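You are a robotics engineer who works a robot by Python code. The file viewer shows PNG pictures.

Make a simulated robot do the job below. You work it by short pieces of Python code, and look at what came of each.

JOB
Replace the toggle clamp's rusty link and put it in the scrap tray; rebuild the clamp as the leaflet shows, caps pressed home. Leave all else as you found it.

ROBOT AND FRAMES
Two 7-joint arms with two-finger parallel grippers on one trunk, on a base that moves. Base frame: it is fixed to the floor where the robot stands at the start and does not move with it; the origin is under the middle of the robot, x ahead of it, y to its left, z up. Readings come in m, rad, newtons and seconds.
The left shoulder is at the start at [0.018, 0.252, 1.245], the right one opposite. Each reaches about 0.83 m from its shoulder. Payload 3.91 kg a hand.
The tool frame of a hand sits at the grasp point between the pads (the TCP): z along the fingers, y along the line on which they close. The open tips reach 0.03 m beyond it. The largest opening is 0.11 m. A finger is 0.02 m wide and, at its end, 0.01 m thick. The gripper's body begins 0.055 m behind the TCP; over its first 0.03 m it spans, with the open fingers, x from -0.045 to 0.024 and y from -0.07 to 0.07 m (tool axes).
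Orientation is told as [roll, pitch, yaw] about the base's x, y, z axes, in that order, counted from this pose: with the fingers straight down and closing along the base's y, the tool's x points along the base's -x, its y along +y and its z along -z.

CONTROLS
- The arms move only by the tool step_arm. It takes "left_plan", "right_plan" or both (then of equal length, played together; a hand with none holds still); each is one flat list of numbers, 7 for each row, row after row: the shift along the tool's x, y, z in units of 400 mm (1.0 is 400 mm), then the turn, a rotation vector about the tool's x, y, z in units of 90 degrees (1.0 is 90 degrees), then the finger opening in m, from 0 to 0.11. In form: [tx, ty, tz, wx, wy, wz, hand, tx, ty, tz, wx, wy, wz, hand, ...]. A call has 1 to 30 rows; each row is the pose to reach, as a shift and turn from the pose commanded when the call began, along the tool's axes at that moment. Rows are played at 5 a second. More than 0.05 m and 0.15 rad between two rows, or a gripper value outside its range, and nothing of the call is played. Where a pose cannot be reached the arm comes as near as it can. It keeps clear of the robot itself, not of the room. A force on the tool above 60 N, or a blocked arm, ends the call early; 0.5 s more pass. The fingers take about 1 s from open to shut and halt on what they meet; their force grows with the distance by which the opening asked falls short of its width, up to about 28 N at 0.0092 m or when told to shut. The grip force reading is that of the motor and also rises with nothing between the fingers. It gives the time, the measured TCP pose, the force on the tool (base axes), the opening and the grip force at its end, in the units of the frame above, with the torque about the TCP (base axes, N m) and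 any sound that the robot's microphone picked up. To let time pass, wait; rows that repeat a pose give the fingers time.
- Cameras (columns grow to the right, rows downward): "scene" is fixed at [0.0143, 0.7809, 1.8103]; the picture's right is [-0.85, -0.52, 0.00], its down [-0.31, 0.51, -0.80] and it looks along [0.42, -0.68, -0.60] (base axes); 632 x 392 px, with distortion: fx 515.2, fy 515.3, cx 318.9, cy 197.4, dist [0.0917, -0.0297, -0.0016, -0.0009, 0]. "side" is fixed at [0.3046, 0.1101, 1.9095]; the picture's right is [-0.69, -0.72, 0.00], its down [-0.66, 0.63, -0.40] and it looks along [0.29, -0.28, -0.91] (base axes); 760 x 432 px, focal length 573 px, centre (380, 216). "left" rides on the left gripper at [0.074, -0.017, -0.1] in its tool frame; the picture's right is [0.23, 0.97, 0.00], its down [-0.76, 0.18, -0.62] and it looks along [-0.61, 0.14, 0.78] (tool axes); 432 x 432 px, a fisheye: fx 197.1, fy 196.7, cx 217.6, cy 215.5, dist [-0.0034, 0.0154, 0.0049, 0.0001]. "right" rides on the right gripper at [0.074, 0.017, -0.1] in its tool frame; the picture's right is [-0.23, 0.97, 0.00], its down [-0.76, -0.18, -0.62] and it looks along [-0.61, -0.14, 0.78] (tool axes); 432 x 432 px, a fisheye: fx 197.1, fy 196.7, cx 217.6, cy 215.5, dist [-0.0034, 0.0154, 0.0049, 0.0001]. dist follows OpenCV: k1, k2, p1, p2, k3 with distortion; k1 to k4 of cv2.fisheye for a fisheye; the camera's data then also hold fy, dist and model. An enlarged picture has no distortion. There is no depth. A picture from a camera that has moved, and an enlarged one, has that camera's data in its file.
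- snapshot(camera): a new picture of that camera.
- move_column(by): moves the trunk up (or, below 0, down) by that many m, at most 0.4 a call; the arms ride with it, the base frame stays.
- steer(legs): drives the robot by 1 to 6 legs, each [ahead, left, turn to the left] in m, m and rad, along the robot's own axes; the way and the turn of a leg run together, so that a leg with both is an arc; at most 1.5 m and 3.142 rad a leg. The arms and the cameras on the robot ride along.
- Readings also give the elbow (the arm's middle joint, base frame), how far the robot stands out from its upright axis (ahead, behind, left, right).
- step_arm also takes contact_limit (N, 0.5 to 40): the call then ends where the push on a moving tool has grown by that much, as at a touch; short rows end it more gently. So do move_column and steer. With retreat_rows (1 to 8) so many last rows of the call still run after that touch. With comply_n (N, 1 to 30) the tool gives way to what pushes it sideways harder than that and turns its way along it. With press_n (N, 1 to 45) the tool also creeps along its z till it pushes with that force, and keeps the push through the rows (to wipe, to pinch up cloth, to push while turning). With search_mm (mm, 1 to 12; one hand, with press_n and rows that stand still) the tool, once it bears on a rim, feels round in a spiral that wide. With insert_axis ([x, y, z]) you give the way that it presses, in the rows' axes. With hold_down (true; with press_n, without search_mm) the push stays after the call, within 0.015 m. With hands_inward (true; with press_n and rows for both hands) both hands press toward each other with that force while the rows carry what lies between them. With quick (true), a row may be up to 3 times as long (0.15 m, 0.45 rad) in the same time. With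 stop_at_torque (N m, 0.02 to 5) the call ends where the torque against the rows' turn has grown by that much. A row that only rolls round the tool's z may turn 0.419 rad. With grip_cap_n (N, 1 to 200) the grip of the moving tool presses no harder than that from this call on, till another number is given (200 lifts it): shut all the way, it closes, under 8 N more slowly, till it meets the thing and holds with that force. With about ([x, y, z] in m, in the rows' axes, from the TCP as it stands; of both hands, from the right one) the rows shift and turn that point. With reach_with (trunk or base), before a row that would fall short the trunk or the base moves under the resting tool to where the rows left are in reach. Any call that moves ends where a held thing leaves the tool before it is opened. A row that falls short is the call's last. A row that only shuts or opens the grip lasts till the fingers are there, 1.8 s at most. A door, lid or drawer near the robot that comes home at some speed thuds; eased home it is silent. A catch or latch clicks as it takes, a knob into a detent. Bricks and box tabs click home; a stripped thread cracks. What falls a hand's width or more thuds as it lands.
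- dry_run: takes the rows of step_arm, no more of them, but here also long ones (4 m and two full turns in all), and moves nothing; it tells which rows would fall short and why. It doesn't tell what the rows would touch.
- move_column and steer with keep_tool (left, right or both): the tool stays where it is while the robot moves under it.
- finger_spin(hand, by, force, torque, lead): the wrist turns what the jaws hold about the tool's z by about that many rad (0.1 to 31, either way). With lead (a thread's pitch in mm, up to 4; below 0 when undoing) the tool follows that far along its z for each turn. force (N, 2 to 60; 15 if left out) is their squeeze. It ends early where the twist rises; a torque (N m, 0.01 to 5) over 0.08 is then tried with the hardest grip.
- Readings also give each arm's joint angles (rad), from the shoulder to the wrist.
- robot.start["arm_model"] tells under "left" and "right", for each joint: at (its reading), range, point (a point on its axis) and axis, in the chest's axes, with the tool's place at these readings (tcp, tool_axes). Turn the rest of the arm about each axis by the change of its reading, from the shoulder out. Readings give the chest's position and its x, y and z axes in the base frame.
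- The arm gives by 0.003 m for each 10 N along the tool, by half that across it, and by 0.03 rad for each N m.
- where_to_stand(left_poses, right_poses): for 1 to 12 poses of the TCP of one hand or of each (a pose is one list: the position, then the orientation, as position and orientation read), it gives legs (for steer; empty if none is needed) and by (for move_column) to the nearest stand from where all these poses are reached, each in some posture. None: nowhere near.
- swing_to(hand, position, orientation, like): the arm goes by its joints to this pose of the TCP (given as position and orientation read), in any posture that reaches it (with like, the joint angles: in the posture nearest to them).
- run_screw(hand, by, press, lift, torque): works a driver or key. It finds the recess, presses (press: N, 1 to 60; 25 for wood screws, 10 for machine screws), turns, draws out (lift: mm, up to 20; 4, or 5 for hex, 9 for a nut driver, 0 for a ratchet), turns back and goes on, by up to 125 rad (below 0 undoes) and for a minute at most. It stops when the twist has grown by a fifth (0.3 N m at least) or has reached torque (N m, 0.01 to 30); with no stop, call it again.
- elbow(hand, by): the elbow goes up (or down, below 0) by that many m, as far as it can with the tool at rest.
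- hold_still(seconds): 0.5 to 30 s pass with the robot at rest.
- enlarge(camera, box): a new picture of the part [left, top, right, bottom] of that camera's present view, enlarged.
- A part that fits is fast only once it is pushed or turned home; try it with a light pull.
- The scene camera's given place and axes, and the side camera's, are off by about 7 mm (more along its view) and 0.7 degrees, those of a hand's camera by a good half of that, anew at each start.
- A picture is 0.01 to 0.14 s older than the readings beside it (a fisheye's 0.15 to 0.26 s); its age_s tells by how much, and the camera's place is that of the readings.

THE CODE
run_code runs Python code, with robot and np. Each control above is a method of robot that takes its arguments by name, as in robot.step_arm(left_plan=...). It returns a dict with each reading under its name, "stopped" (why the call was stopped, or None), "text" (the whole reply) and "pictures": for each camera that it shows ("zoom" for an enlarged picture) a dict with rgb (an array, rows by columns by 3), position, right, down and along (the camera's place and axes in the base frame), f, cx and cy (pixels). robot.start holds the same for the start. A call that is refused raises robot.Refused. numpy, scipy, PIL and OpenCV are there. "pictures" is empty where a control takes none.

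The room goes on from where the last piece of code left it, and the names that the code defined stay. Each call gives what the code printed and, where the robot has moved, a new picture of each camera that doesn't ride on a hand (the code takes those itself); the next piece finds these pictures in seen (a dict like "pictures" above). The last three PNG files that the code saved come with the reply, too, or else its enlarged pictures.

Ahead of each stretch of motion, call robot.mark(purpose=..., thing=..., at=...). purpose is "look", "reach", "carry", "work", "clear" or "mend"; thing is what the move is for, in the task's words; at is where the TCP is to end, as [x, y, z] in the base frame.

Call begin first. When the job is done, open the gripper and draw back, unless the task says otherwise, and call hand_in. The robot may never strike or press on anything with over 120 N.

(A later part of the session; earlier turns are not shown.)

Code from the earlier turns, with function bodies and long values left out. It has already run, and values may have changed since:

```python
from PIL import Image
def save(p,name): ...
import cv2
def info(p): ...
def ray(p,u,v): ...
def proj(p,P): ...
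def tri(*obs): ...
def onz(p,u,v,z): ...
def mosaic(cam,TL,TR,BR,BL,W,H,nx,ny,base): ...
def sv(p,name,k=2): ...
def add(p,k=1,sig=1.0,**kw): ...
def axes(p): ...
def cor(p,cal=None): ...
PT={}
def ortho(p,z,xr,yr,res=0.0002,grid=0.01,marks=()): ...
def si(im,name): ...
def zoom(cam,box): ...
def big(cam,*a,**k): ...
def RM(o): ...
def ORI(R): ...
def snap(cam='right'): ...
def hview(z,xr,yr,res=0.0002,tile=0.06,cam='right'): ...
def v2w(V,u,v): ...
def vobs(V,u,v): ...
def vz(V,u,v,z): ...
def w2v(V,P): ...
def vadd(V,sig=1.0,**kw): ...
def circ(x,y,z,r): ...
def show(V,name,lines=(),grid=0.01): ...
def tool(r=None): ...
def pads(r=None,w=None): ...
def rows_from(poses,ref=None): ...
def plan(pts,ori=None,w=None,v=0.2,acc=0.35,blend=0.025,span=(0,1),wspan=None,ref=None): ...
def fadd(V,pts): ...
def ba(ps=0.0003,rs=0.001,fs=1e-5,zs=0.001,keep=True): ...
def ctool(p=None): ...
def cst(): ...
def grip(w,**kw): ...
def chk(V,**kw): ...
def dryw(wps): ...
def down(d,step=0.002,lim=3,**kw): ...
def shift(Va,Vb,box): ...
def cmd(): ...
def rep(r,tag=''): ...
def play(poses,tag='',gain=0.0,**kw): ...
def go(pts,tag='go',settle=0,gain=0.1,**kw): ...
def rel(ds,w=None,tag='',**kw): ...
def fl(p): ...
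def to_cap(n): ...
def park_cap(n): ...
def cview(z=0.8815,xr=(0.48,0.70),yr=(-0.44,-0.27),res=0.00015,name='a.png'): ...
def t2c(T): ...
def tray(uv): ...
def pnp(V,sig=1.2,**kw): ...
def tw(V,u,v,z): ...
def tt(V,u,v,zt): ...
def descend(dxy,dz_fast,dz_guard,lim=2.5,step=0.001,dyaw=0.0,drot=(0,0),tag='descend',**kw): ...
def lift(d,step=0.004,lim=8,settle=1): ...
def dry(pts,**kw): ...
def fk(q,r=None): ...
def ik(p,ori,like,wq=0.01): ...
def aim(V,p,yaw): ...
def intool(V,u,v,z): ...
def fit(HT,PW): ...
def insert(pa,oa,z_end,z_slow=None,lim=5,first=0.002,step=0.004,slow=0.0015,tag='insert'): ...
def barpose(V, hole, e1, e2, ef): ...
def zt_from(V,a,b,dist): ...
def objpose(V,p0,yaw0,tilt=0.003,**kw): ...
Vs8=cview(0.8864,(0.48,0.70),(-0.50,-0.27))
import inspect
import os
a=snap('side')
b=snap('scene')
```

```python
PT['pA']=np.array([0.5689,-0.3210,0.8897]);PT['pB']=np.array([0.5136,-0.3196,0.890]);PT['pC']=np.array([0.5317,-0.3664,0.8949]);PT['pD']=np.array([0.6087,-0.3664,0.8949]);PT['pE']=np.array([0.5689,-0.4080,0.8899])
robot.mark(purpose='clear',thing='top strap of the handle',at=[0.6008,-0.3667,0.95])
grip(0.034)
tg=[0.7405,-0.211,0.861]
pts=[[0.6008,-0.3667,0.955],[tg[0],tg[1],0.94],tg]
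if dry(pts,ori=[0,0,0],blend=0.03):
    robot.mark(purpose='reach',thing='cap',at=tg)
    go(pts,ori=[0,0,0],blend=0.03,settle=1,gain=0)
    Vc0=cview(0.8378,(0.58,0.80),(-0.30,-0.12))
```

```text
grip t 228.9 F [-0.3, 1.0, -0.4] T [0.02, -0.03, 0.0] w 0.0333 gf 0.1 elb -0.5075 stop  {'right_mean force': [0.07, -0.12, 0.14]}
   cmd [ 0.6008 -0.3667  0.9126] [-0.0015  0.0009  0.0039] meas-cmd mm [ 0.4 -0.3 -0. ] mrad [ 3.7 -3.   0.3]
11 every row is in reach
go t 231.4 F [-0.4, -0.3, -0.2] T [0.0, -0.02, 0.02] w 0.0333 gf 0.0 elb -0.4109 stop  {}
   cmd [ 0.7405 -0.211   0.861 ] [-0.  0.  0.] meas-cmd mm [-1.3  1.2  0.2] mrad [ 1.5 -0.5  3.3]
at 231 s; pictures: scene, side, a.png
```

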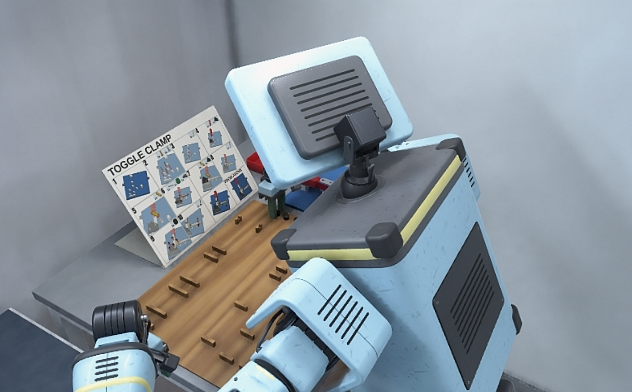

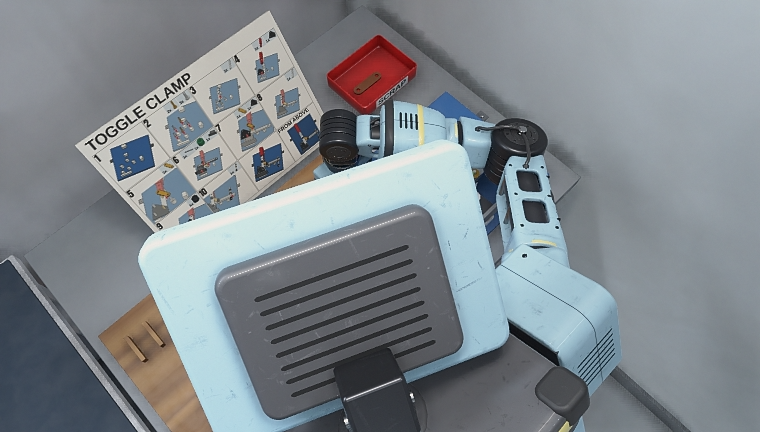

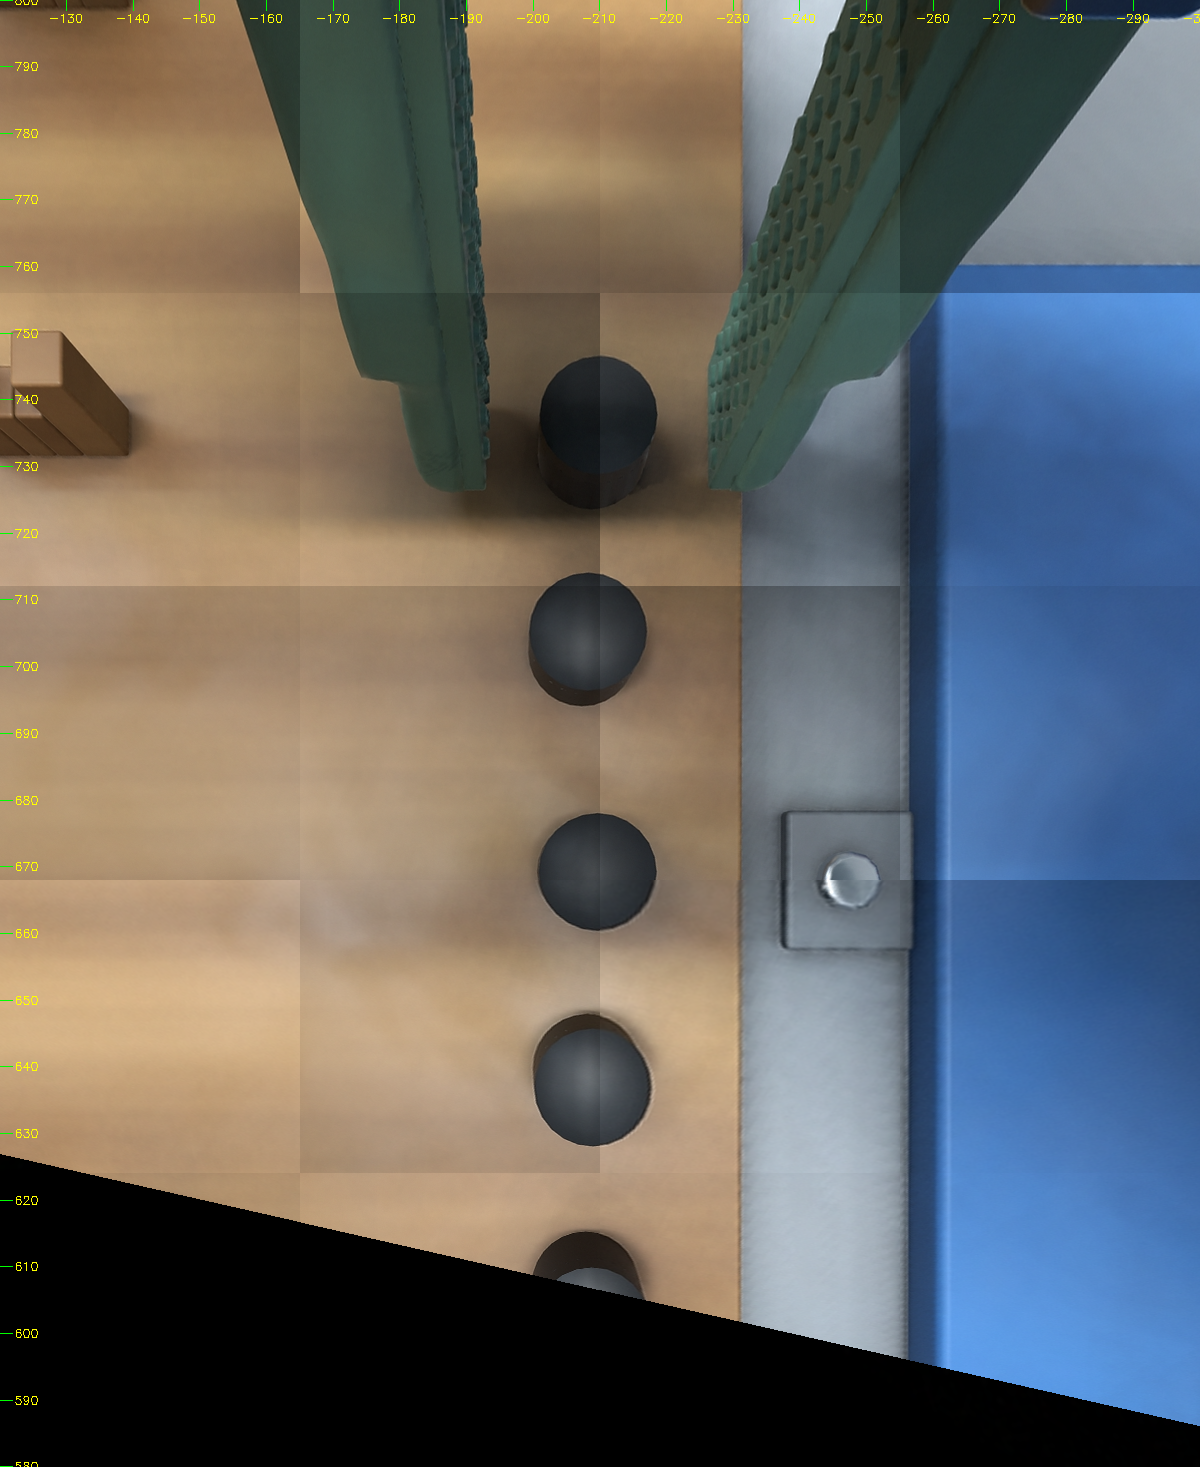

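```python
pnp(Vc0,sD=(599,414.5),sE=(589,631),sC=(597.5,872),sA=(593,1087),bL=(852,880),pFL=(947,265))
print(tt(Vc0,599,414.5,Vc0['true'][0][2]-0.8378))
Vc0b=cview(0.8378,(0.58,0.80),(-0.30,-0.12))
print(np.abs(Vc0b['rgb'].astype(float)-Vc0['rgb']).mean())
```

```text
true [ 0.7404 -0.2112  0.8636] [0.0014 0.0015 0.0039] true-meas [ 1.1 -1.   2.2 -0.1  2.   0.6] true-cmd [-0.1 -0.2  2.6] [1.4 1.5 3.9] res {'sD': 0.1, 'sE': 1.3, 'sC': 1.9, 'sA': 0.4, 'bL': 3.0, 'pFL': 1.4}
[0.0003 0.0001 0.0258]
4.772452851624631
at 231 s; pictures: a.png
```

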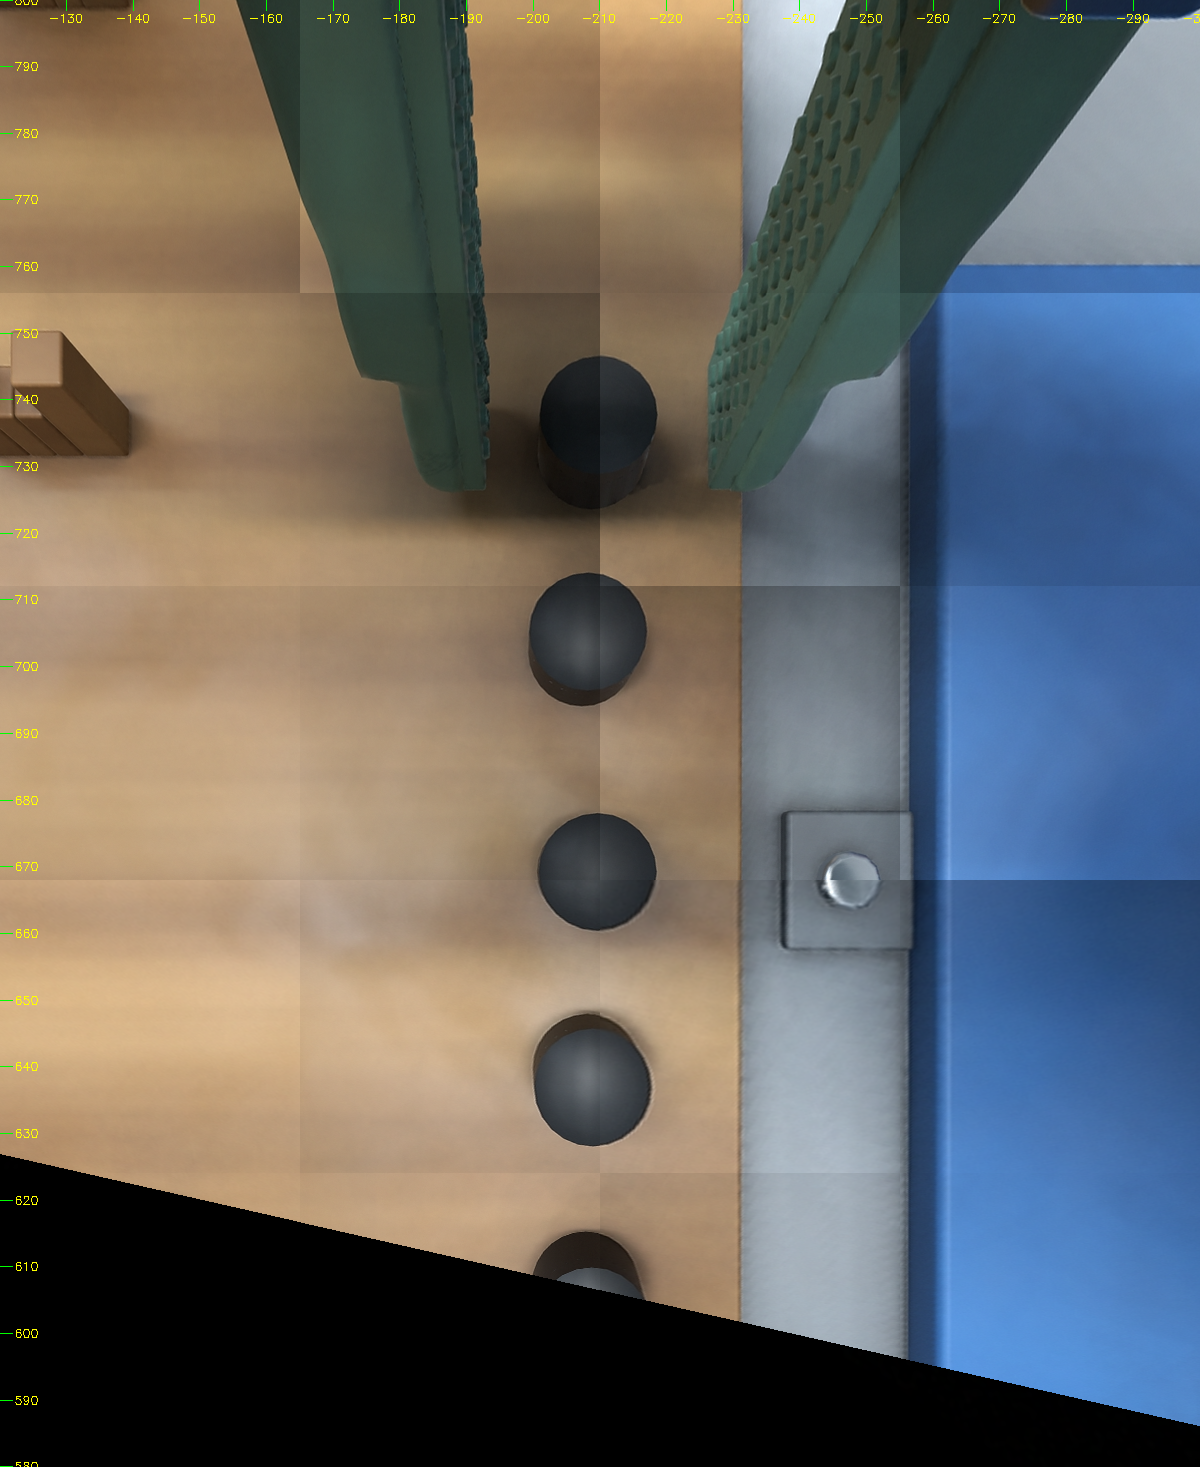

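```python
robot.mark(purpose='reach',thing='cap',at=[0.7405,-0.211,0.8585])
rel([[0,0,-0.0025],[0,0,-0.0025]],w=[0.0,0.0],tag='grip')
Vc1=cview(0.8378,(0.60,0.80),(-0.29,-0.15))
```

```text
grip t 231.9 F [-0.4, 1.3, 1.6] T [0.01, 0.03, 0.01] w 0.0172 gf 28.4 elb -0.4113 stop  {}
   cmd [ 0.7405 -0.211   0.8585] [-0.  0.  0.] meas-cmd mm [-1.5  0.5  1. ] mrad [ 1.4 -1.6 -0.9]
at 232 s; pictures: scene, side, a.png
```

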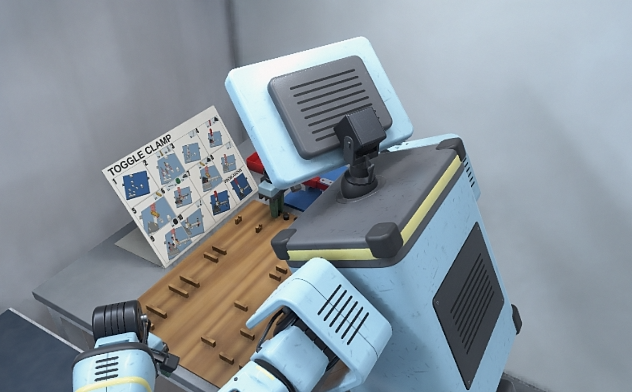

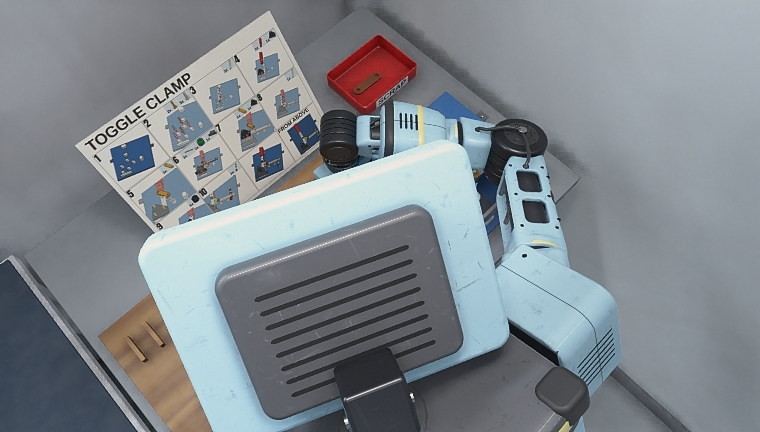

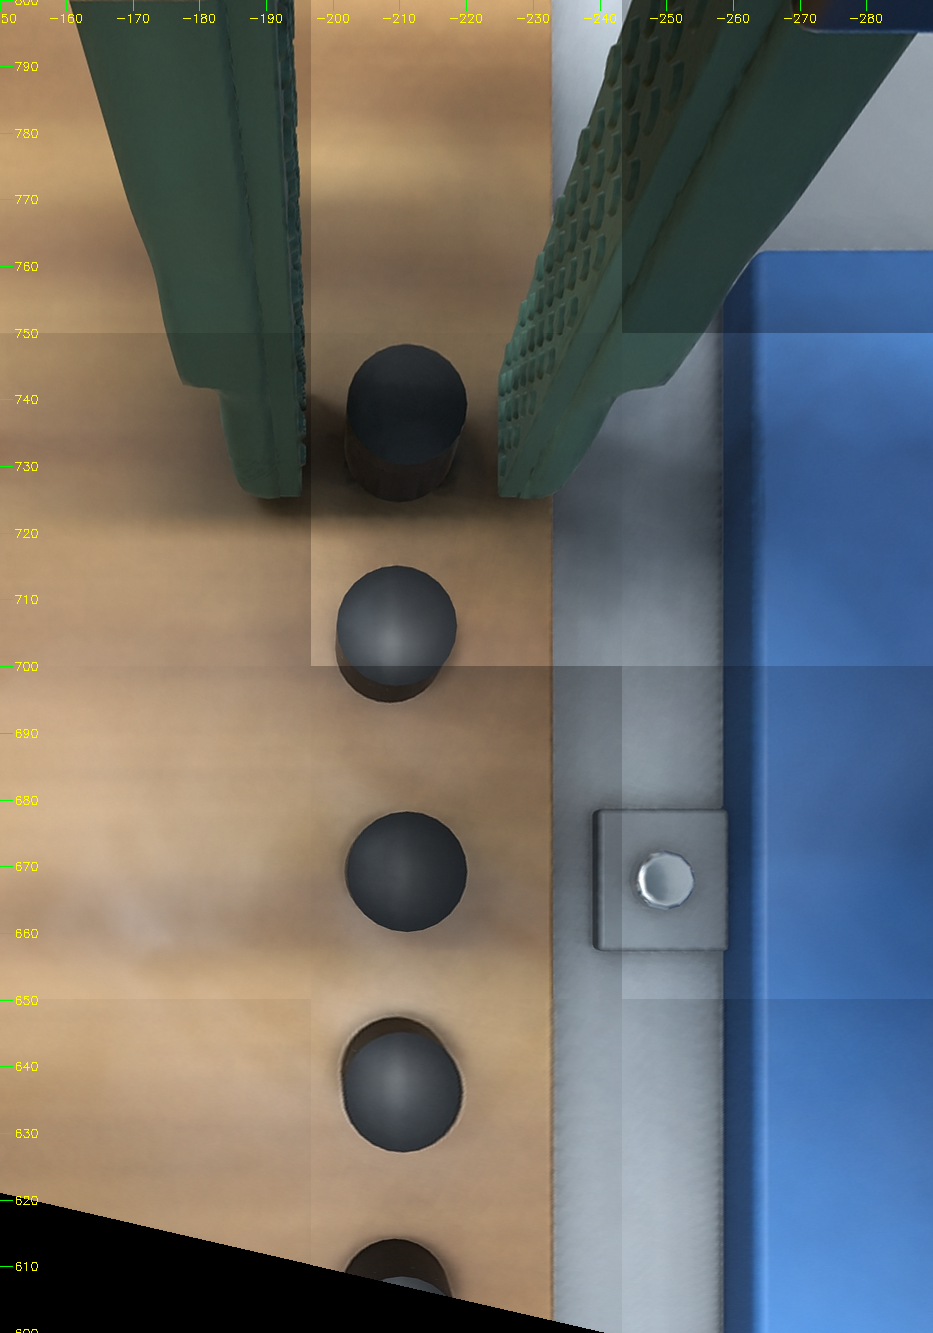

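```python
pnp(Vc1,sD=(407,404),sE=(397,625.5),sC=(407,872),sA=(402.5,1092),bL=(666,880))
ZT=Vc1['true'][0][2]-0.8378;print(tt(Vc1,407,404,ZT))
def carry_cap(pin,dz=0.005,off=(0.0004,0.0)):
    p,_=cmd();P=PT['p'+pin];zh=P[2]+ZT+0.012+dz
    tg=[P[0]+off[0],P[1]+off[1],zh]
    pts=[[p[0],p[1],0.96],[tg[0],tg[1],0.96],tg]
    if dry(pts,ori=[0,0,0],blend=0.03):
        robot.mark(purpose='carry',thing='cap',at=[tg[0],tg[1],P[2]+0.0036+ZT])
        go(pts,ori=[0,0,0],blend=0.03,settle=2,gain=0)
        return cview(zh-ZT,(0.48,0.70),(-0.50,-0.27))
Vc2=carry_cap('D')
```

```text
true [ 0.7401 -0.2109  0.8593] [ 0.0011 -0.0007 -0.0027] true-meas [ 1.1 -0.1 -0.4 -0.4  0.9 -1.9] true-cmd [-0.4  0.1  0.8] [ 1.1 -0.7 -2.7] res {'sD': 0.3, 'sE': 1.2, 'sC': 1.7, 'sA': 0.5, 'bL': 2.6}
[-0.     -0.0002  0.0215]
11 every row is in reach
go t 234.6 F [-0.7, 0.0, 0.4] T [0.01, 0.0, -0.02] w 0.0171 gf 27.7 elb -0.5087 stop  {'right_mean force': [-0.23, 0.43, -0.36]}
   cmd [ 0.6091 -0.3664  0.9334] [-0.  0.  0.] meas-cmd mm [-2.1 -0.6 -1.2] mrad [ 0.1 -1.2 -1.1]
at 235 s; pictures: scene, side, a.png
```

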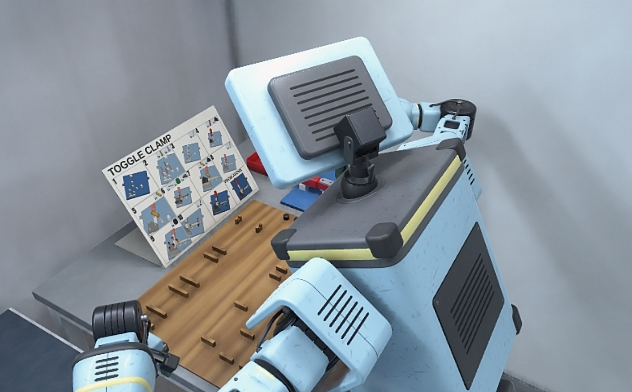

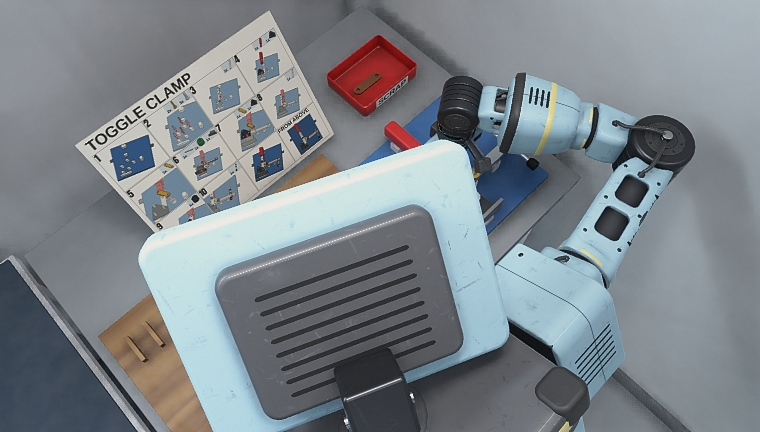

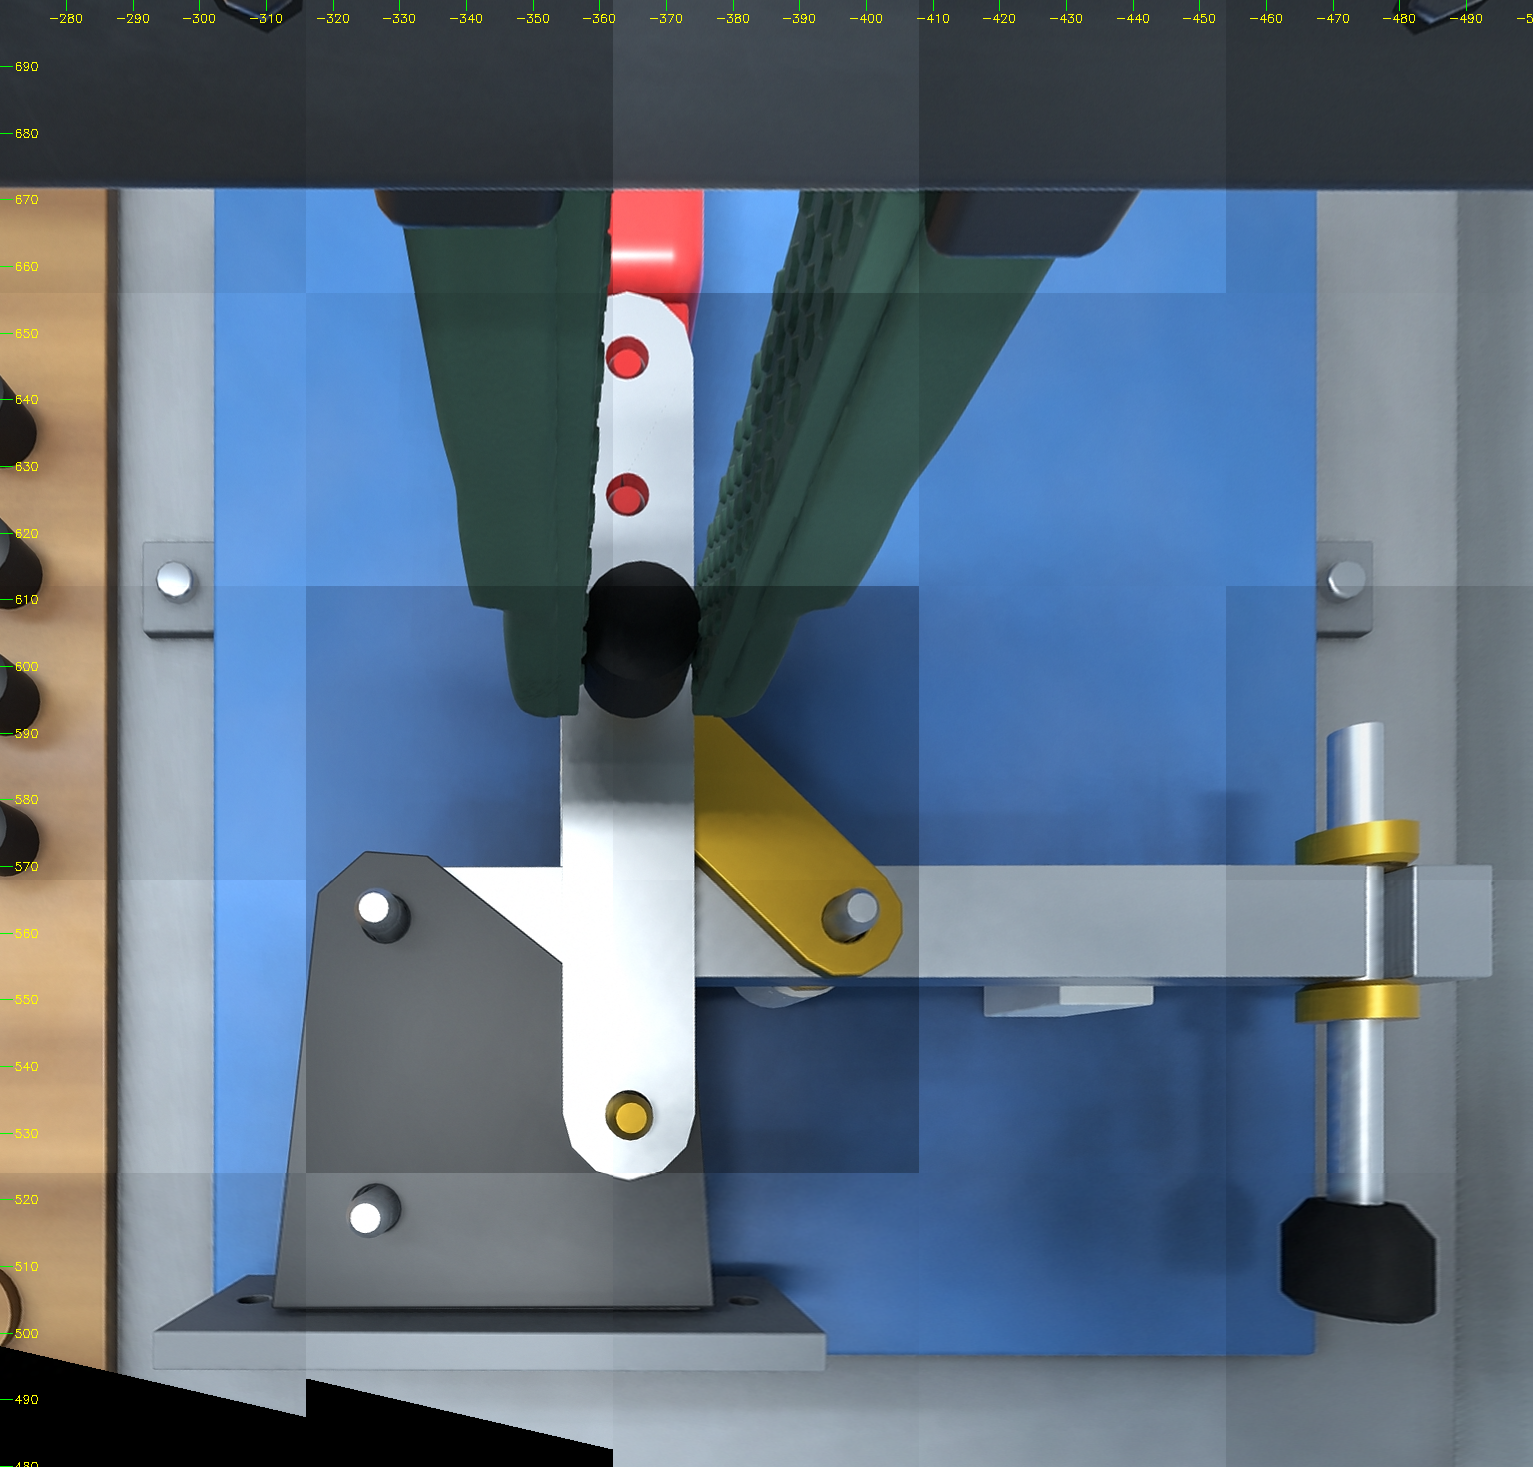

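```python
pnp(Vc2,pA=(373.5,907),pB=(365,1218),pC=(631,1117.5),pE=(862,907),bL=(174,579),bR=(1347,579),pNR=(1315,1354),q3=(1153,1004),f1=(826,1333),f3=(154,1331),t1=(627.5,358),t2=(627.5,494.5))
def cap_in_tool(V,top,bot,zt):
    a=tt(V,*top,zt);b=tt(V,*bot,zt+0.012)
    print('far top',a,'near bottom',b)
    return np.array([b[0]-0.009,b[1],zt+0.012]),np.array([a[0]+0.009,a[1],zt])
cb,ct=cap_in_tool(Vc2,(642,561),(634.5,718),ZT);print(cb,ct)
def crop(V,u0,v0,u1,v1,name='b.png',k=4,gam=0.5,lines=()):
    im=show(V,None,lines,grid=0)[v0:v1,u0:u1];im=(255*(im/255.)**gam).astype(np.uint8)
    Image.fromarray(cv2.resize(im,None,fx=k,fy=k,interpolation=cv2.INTER_CUBIC)).save(name)
crop(Vc2,520,530,760,770)
p,R=Vc2['true'];print(p+R@cb,p+R@ct,PT['pD'])
```

```text
true [ 0.607  -0.3664  0.9318] [ 0.0002 -0.0007 -0.0002] true-meas [ 0.  -0.2 -0.4  0.1  0.4  0.9] true-cmd [-2.1 -0.  -1.6] [ 0.2 -0.7 -0.2] res {'pA': 0.2, 'pB': 0.6, 'pC': 0.3, 'pE': 0.4, 'bL': 1.9, 'bR': 1.2, 'pNR': 1.2, 'q3': 0.5, 'f1': 1.0, 'f3': 1.9, 't1': 0.8, 't2': 1.2}
far top [-0.0097 -0.0002  0.0215] near bottom [ 0.0084 -0.0002  0.0335]
[-0.0006 -0.0002  0.0335] [-0.0007 -0.0002  0.0215]
[ 0.6076 -0.3667  0.8983] [ 0.6077 -0.3666  0.9103] [ 0.6087 -0.3664  0.8949]
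at 235 s; pictures: b.png
```

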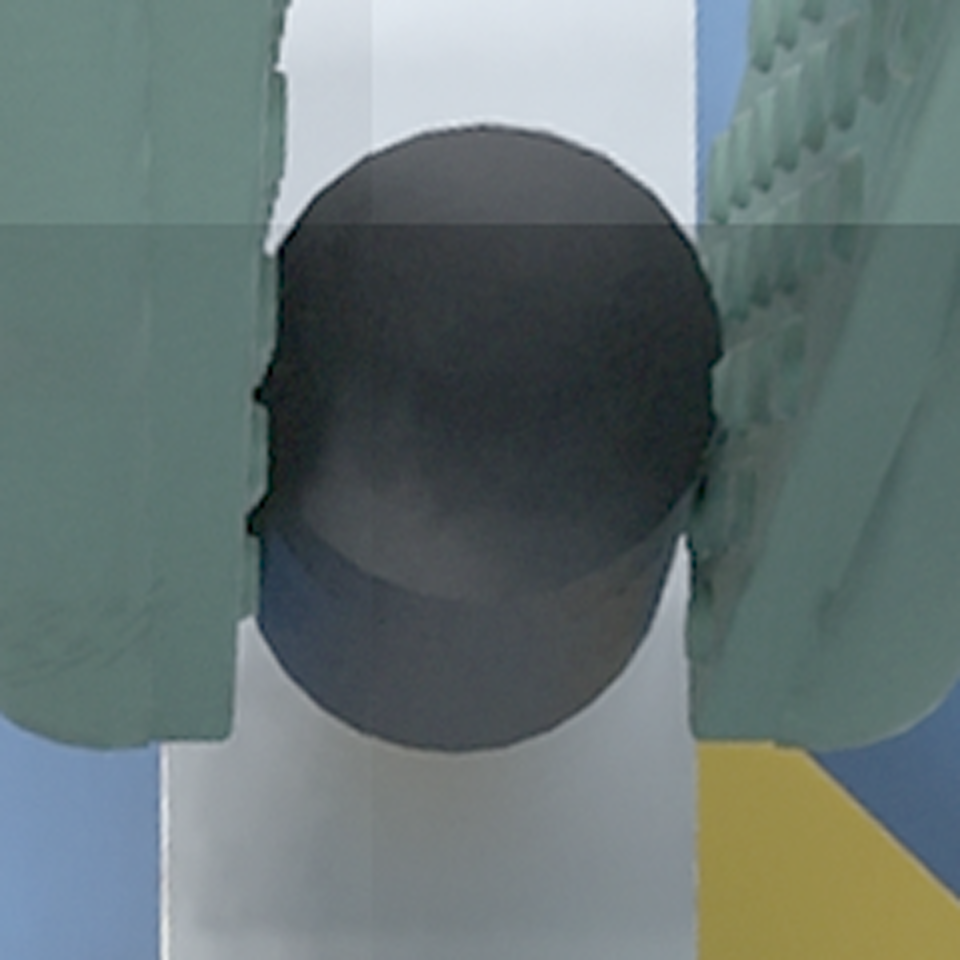

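```python
def cap_target(V,pin,c):
    P=PT['p'+pin];p,R=V['true'];o=RM([0,0,0])@np.array(c)
    return aim(V,[P[0]-o[0],P[1]-o[1],P[2]-0.0085-o[2]],0)
pa,oa=cap_target(Vc2,'D',[-0.0003,-0.0002,0.033]);print(pa,oa)
robot.mark(purpose='carry',thing='cap',at=fl(pa))
r=insert(pa,oa,pa[2],z_slow=pa[2]+0.012,lim=5,first=0.001,slow=0.002)
print(r['text'])
Vc3=cview(0.8985,(0.48,0.70),(-0.50,-0.27))
```

```text
[ 0.6105 -0.3662  0.921 ] [-0.0002  0.0007  0.0002]
insert t 236.3 F [0.1, -0.5, 2.4] T [0.02, 0.0, 0.01] w 0.0171 gf 28.3 elb -0.5067 stop  {}
   cmd [ 0.6105 -0.3662  0.921 ] [-0.0002  0.0007  0.0002] meas-cmd mm [-0.7 -0.1 -0.5] mrad [ 0.9 -1.4 -0.9]
time_s: 236.3
left_position: [0.5977, 0.4495, 0.913]
left_orientation: [0.0, 0.003, -0.004]
left_force: [-0.7, -0.2, -0.8]
left_ft_torque: [-0.01, -0.01, 0.0]
left_width: 0.1102
left_finger_force: 0.2
left_joint angles: [1.075, 1.351, -0.621, 2.243, -1.714, 1.679, -2.349]
left_elbow: [0.3599, 0.6447, 1.0729]
right_position: [0.6099, -0.3662, 0.9193]
right_orientation: [0.001, -0.002, 0.001]
right_force: [0.1, -0.5, 2.4]
right_ft_torque: [0.02, 0.0, 0.01]
right_width: 0.0171
right_finger_force: 28.3
right_joint angles: [1.454, 1.511, -1.037, 2.094, 1.515, -1.538, 0.572]
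right_elbow: [0.3331, -0.5067, 1.1228]
right joints allow a turn about the tool's z of: [2.443, -3.491]
trunk travel left (down, up): [-0.397, 0.117]
robot x, y, heading: [0.2227, 0.0749, -0.009]
stands out: [0.436, 0.292, 0.648, 0.65]
chest position: [0.2733, 0.0749, 1.1424]
chest axes: [[0.8904, -0.0027, -0.4551], [0.003, 1.0, -0.0001], [0.4551, -0.0013, 0.8904]]
at 236 s; pictures: scene, side, a.png
```

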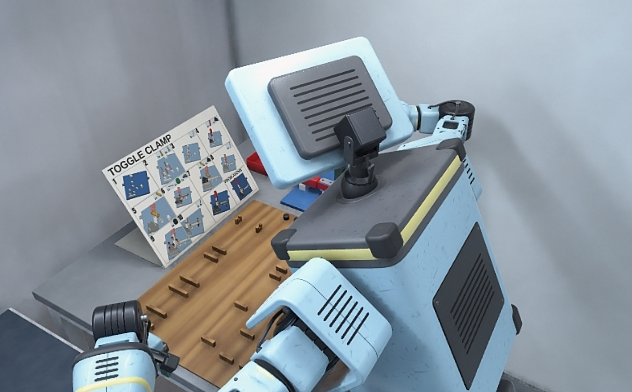

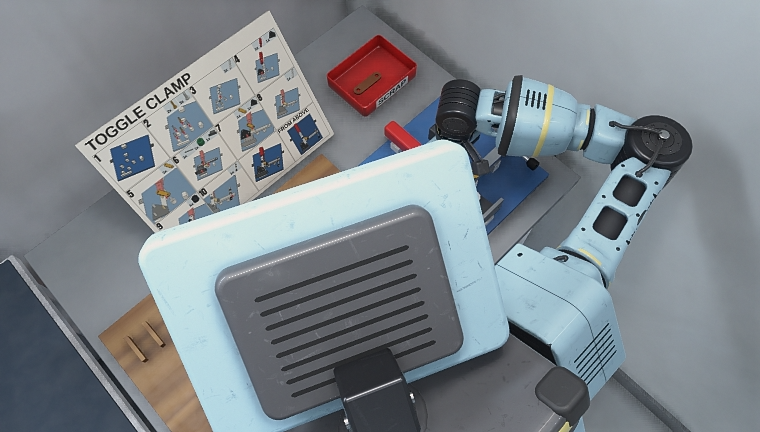

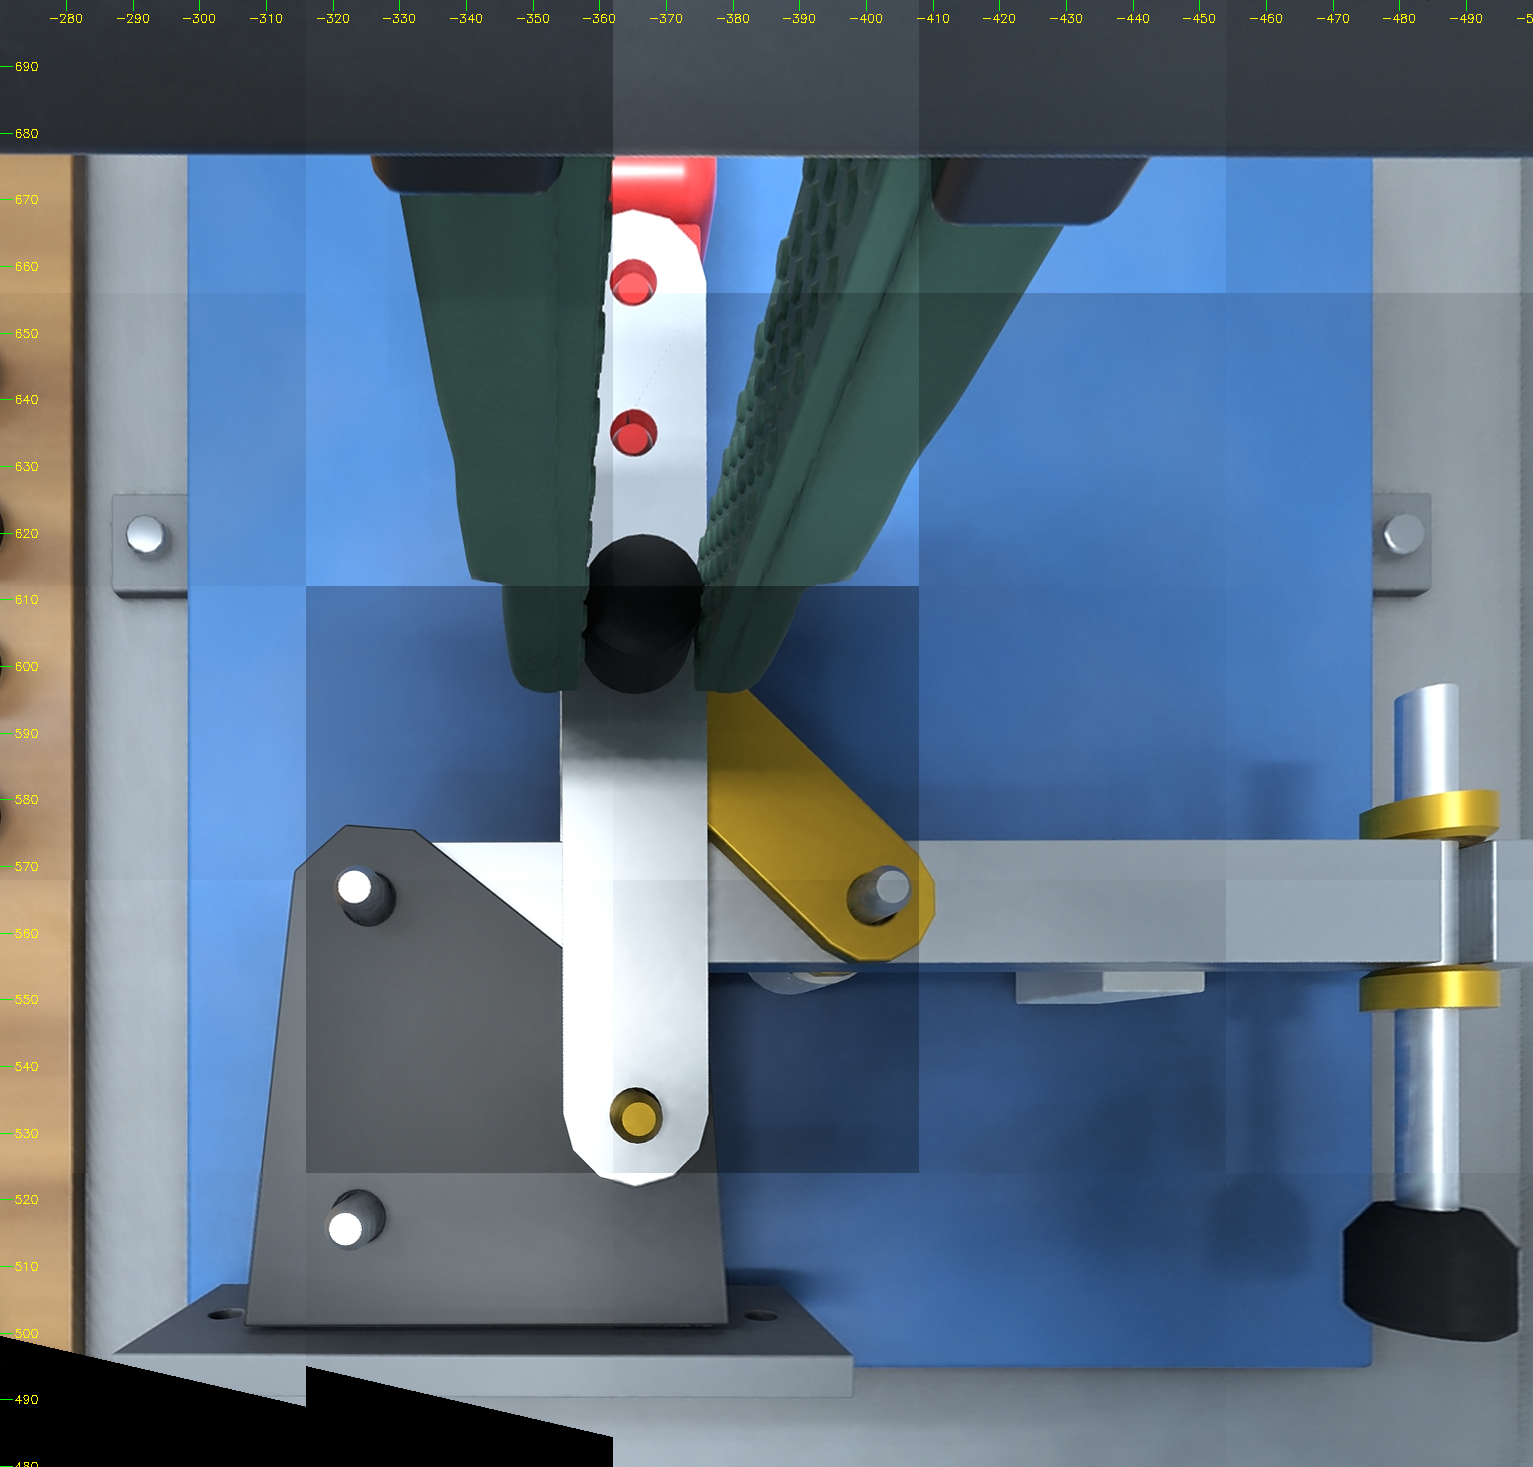

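```python
pnp(Vc3,pA=(354.5,886.5),pB=(345,1229),pC=(639,1119),pE=(892.5,886.5),bL=(145,534),bR=(1404,534),pNR=(1372,1366),q3=(1204,991),f1=(853,1356),f3=(114,1353),t1=(633.5,282.5),t2=(633.5,433))
Z0=cmd()[0][2]
robot.mark(purpose='work',thing='cap',at=fl(cmd()[0]-[0,0,0.001]))
r=rel([[0,0,-0.002],[0,0,-0.004],[0,0,-0.0055],[0,0,-0.007],[0,0,-0.007],[0,0,-0.007]],tag='press')
print(r['right_position'])
Vc4=cview(0.8985,(0.48,0.70),(-0.50,-0.27))
```

```text
true [ 0.6095 -0.3665  0.9214] [ 0.0012  0.0007 -0.0003] true-meas [-0.2 -0.2  0.6  0.5  1.3  0.4] true-cmd [-1.  -0.4  0.4] [ 1.3 -0.1 -0.5] res {'pA': 0.5, 'pB': 1.1, 'pC': 1.0, 'pE': 0.3, 'bL': 2.5, 'bR': 1.9, 'pNR': 1.0, 'q3': 0.1, 'f1': 2.3, 'f3': 3.0, 't1': 1.2, 't2': 1.5}
press t 237.6 F [-3.2, -1.1, 16.3] T [-0.06, 0.12, 0.01] w 0.0171 gf 28.3 elb -0.5059 stop  {'right_mean force': [-3.38, -1.01, 15.78], 'heard': 'snap'}
   cmd [ 0.6105 -0.3662  0.914 ] [-0.0002  0.0007  0.0002] meas-cmd mm [-0.7  0.2  6.1] mrad [-2.5 -3.3 -2.5]
[0.6106, -0.3662, 0.9194]
at 238 s; pictures: scene, side, a.png
```

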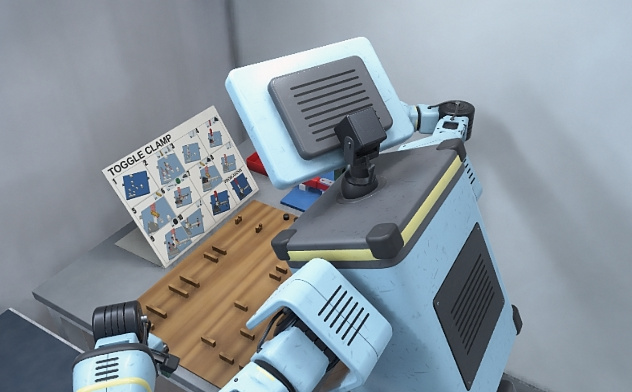

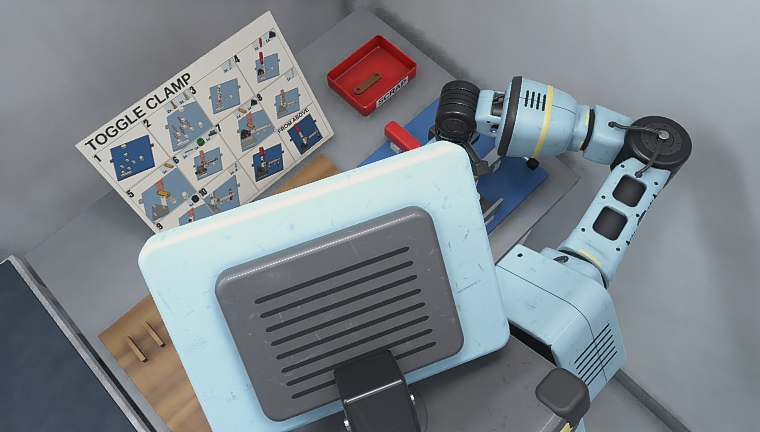

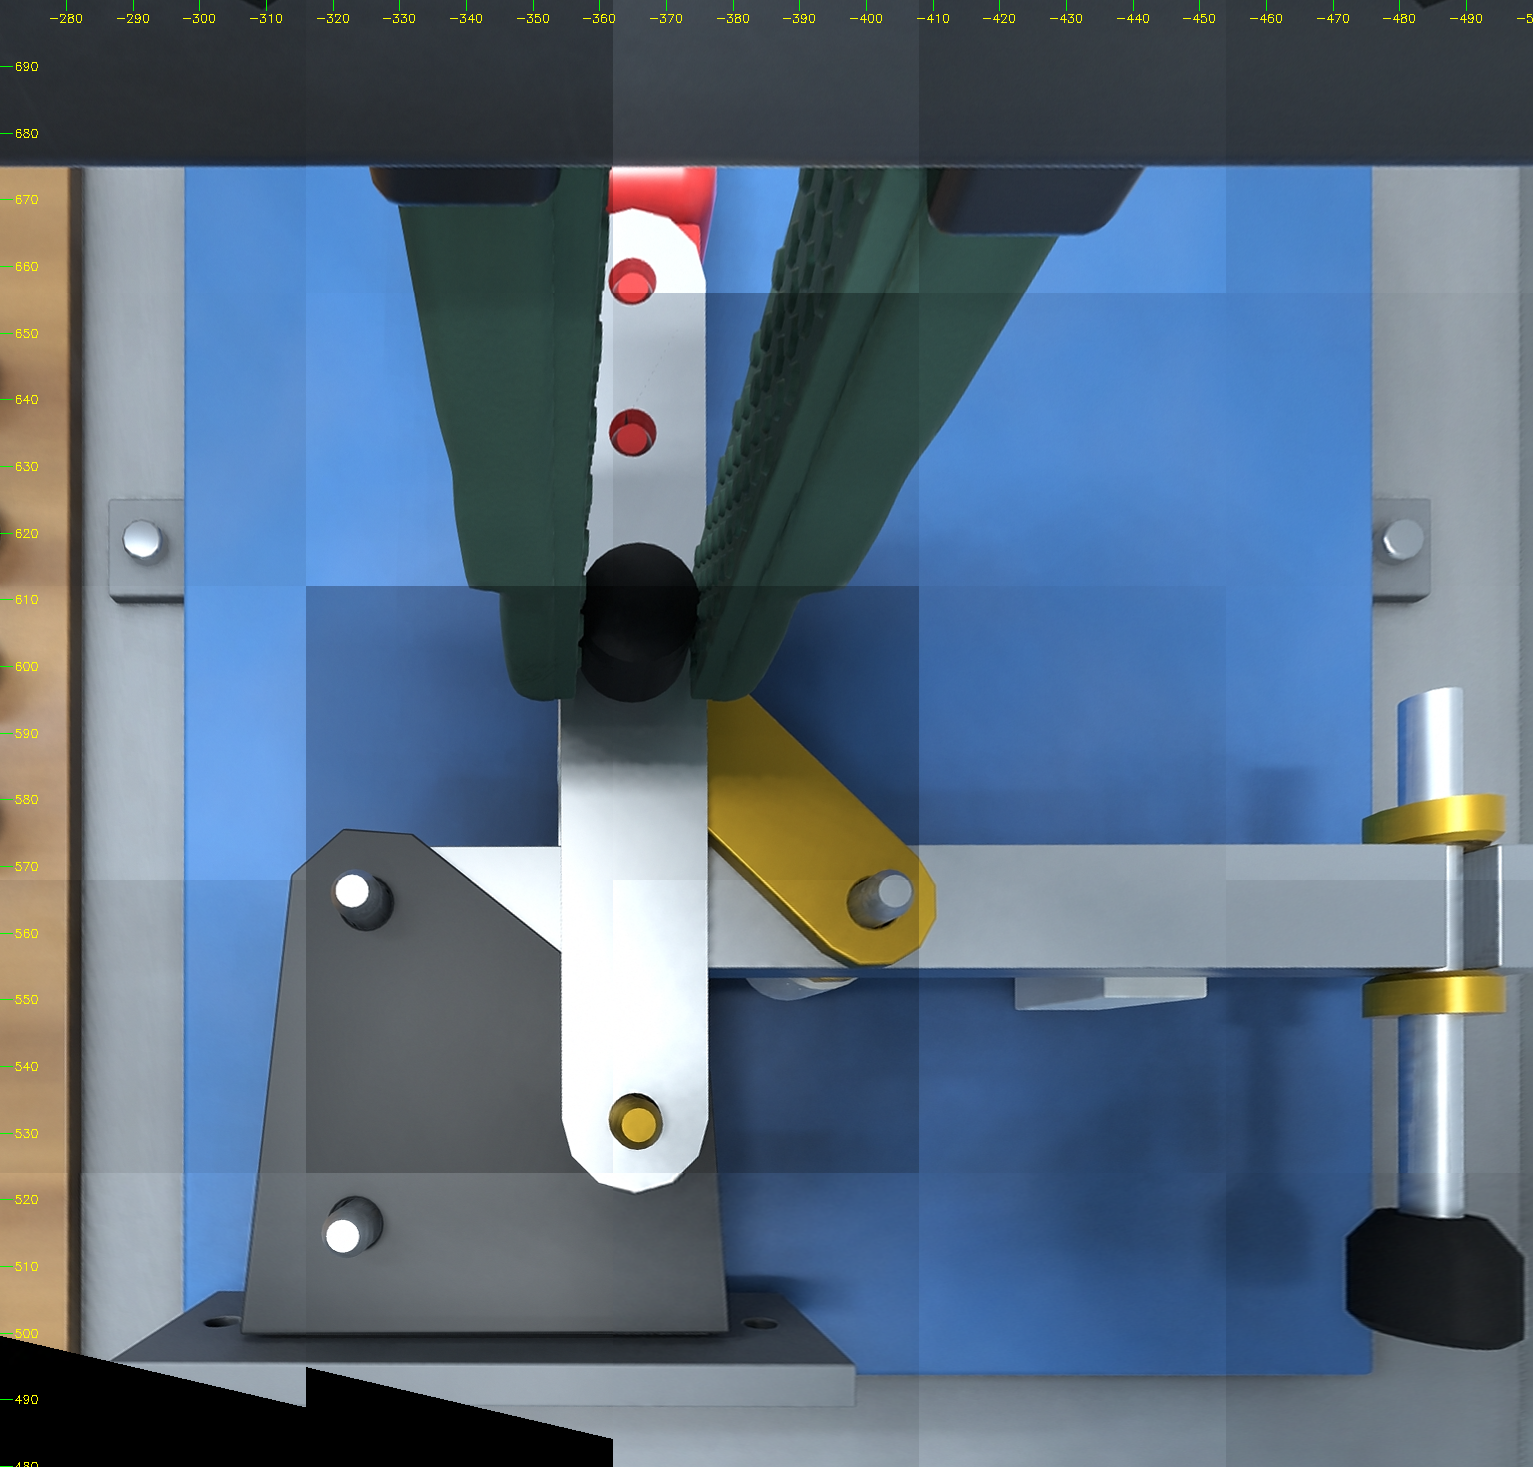

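```python
pnp(Vc4,pA=(352,890.5),pB=(342.5,1236),pC=(638.5,1125),pE=(895,890.5),bL=(142,539),bR=(1403,539),pNR=(1372,1374),q3=(1206,997),f1=(856,1364),f3=(109,1361))
print(tw(Vc4,639,602.5,0.8985))
robot.mark(purpose='work',thing='cap',at=[0.6105,-0.3662,0.921])
r=rel([[0,0,0.004],[0,0,0.0078],[0,0,0.0078],[0,0,0.0078]],tag='pull')
print(r['right_position'])
```

```text
true [ 0.6095 -0.3659  0.9195] [-0.0023 -0.0032 -0.0013] true-meas [ 0.6 -0.2 -0.4  0.4 -0.7  1. ] true-cmd [-0.9  0.2  5.5] [-2.1 -3.9 -1.5] res {'pA': 0.9, 'pB': 1.3, 'pC': 0.1, 'pE': 0.8, 'bL': 2.7, 'bR': 1.7, 'pNR': 1.3, 'q3': 0.4, 'f1': 2.2, 'f3': 2.6}
[ 0.61   -0.366   0.8985]
pull t 238.5 F [-0.2, -0.6, 0.7] T [-0.01, -0.03, -0.04] w 0.0171 gf 28.6 elb -0.5107 stop  {'right_mean force': [-0.52, 0.41, 0.11]}
   cmd [ 0.6105 -0.3662  0.9218] [-0.0002  0.0007  0.0002] meas-cmd mm [-0.8 -0.6 -1.8] mrad [-0.  -1.7 -1.1]
[0.6105, -0.3664, 0.9196]
at 239 s; pictures: scene, side
```

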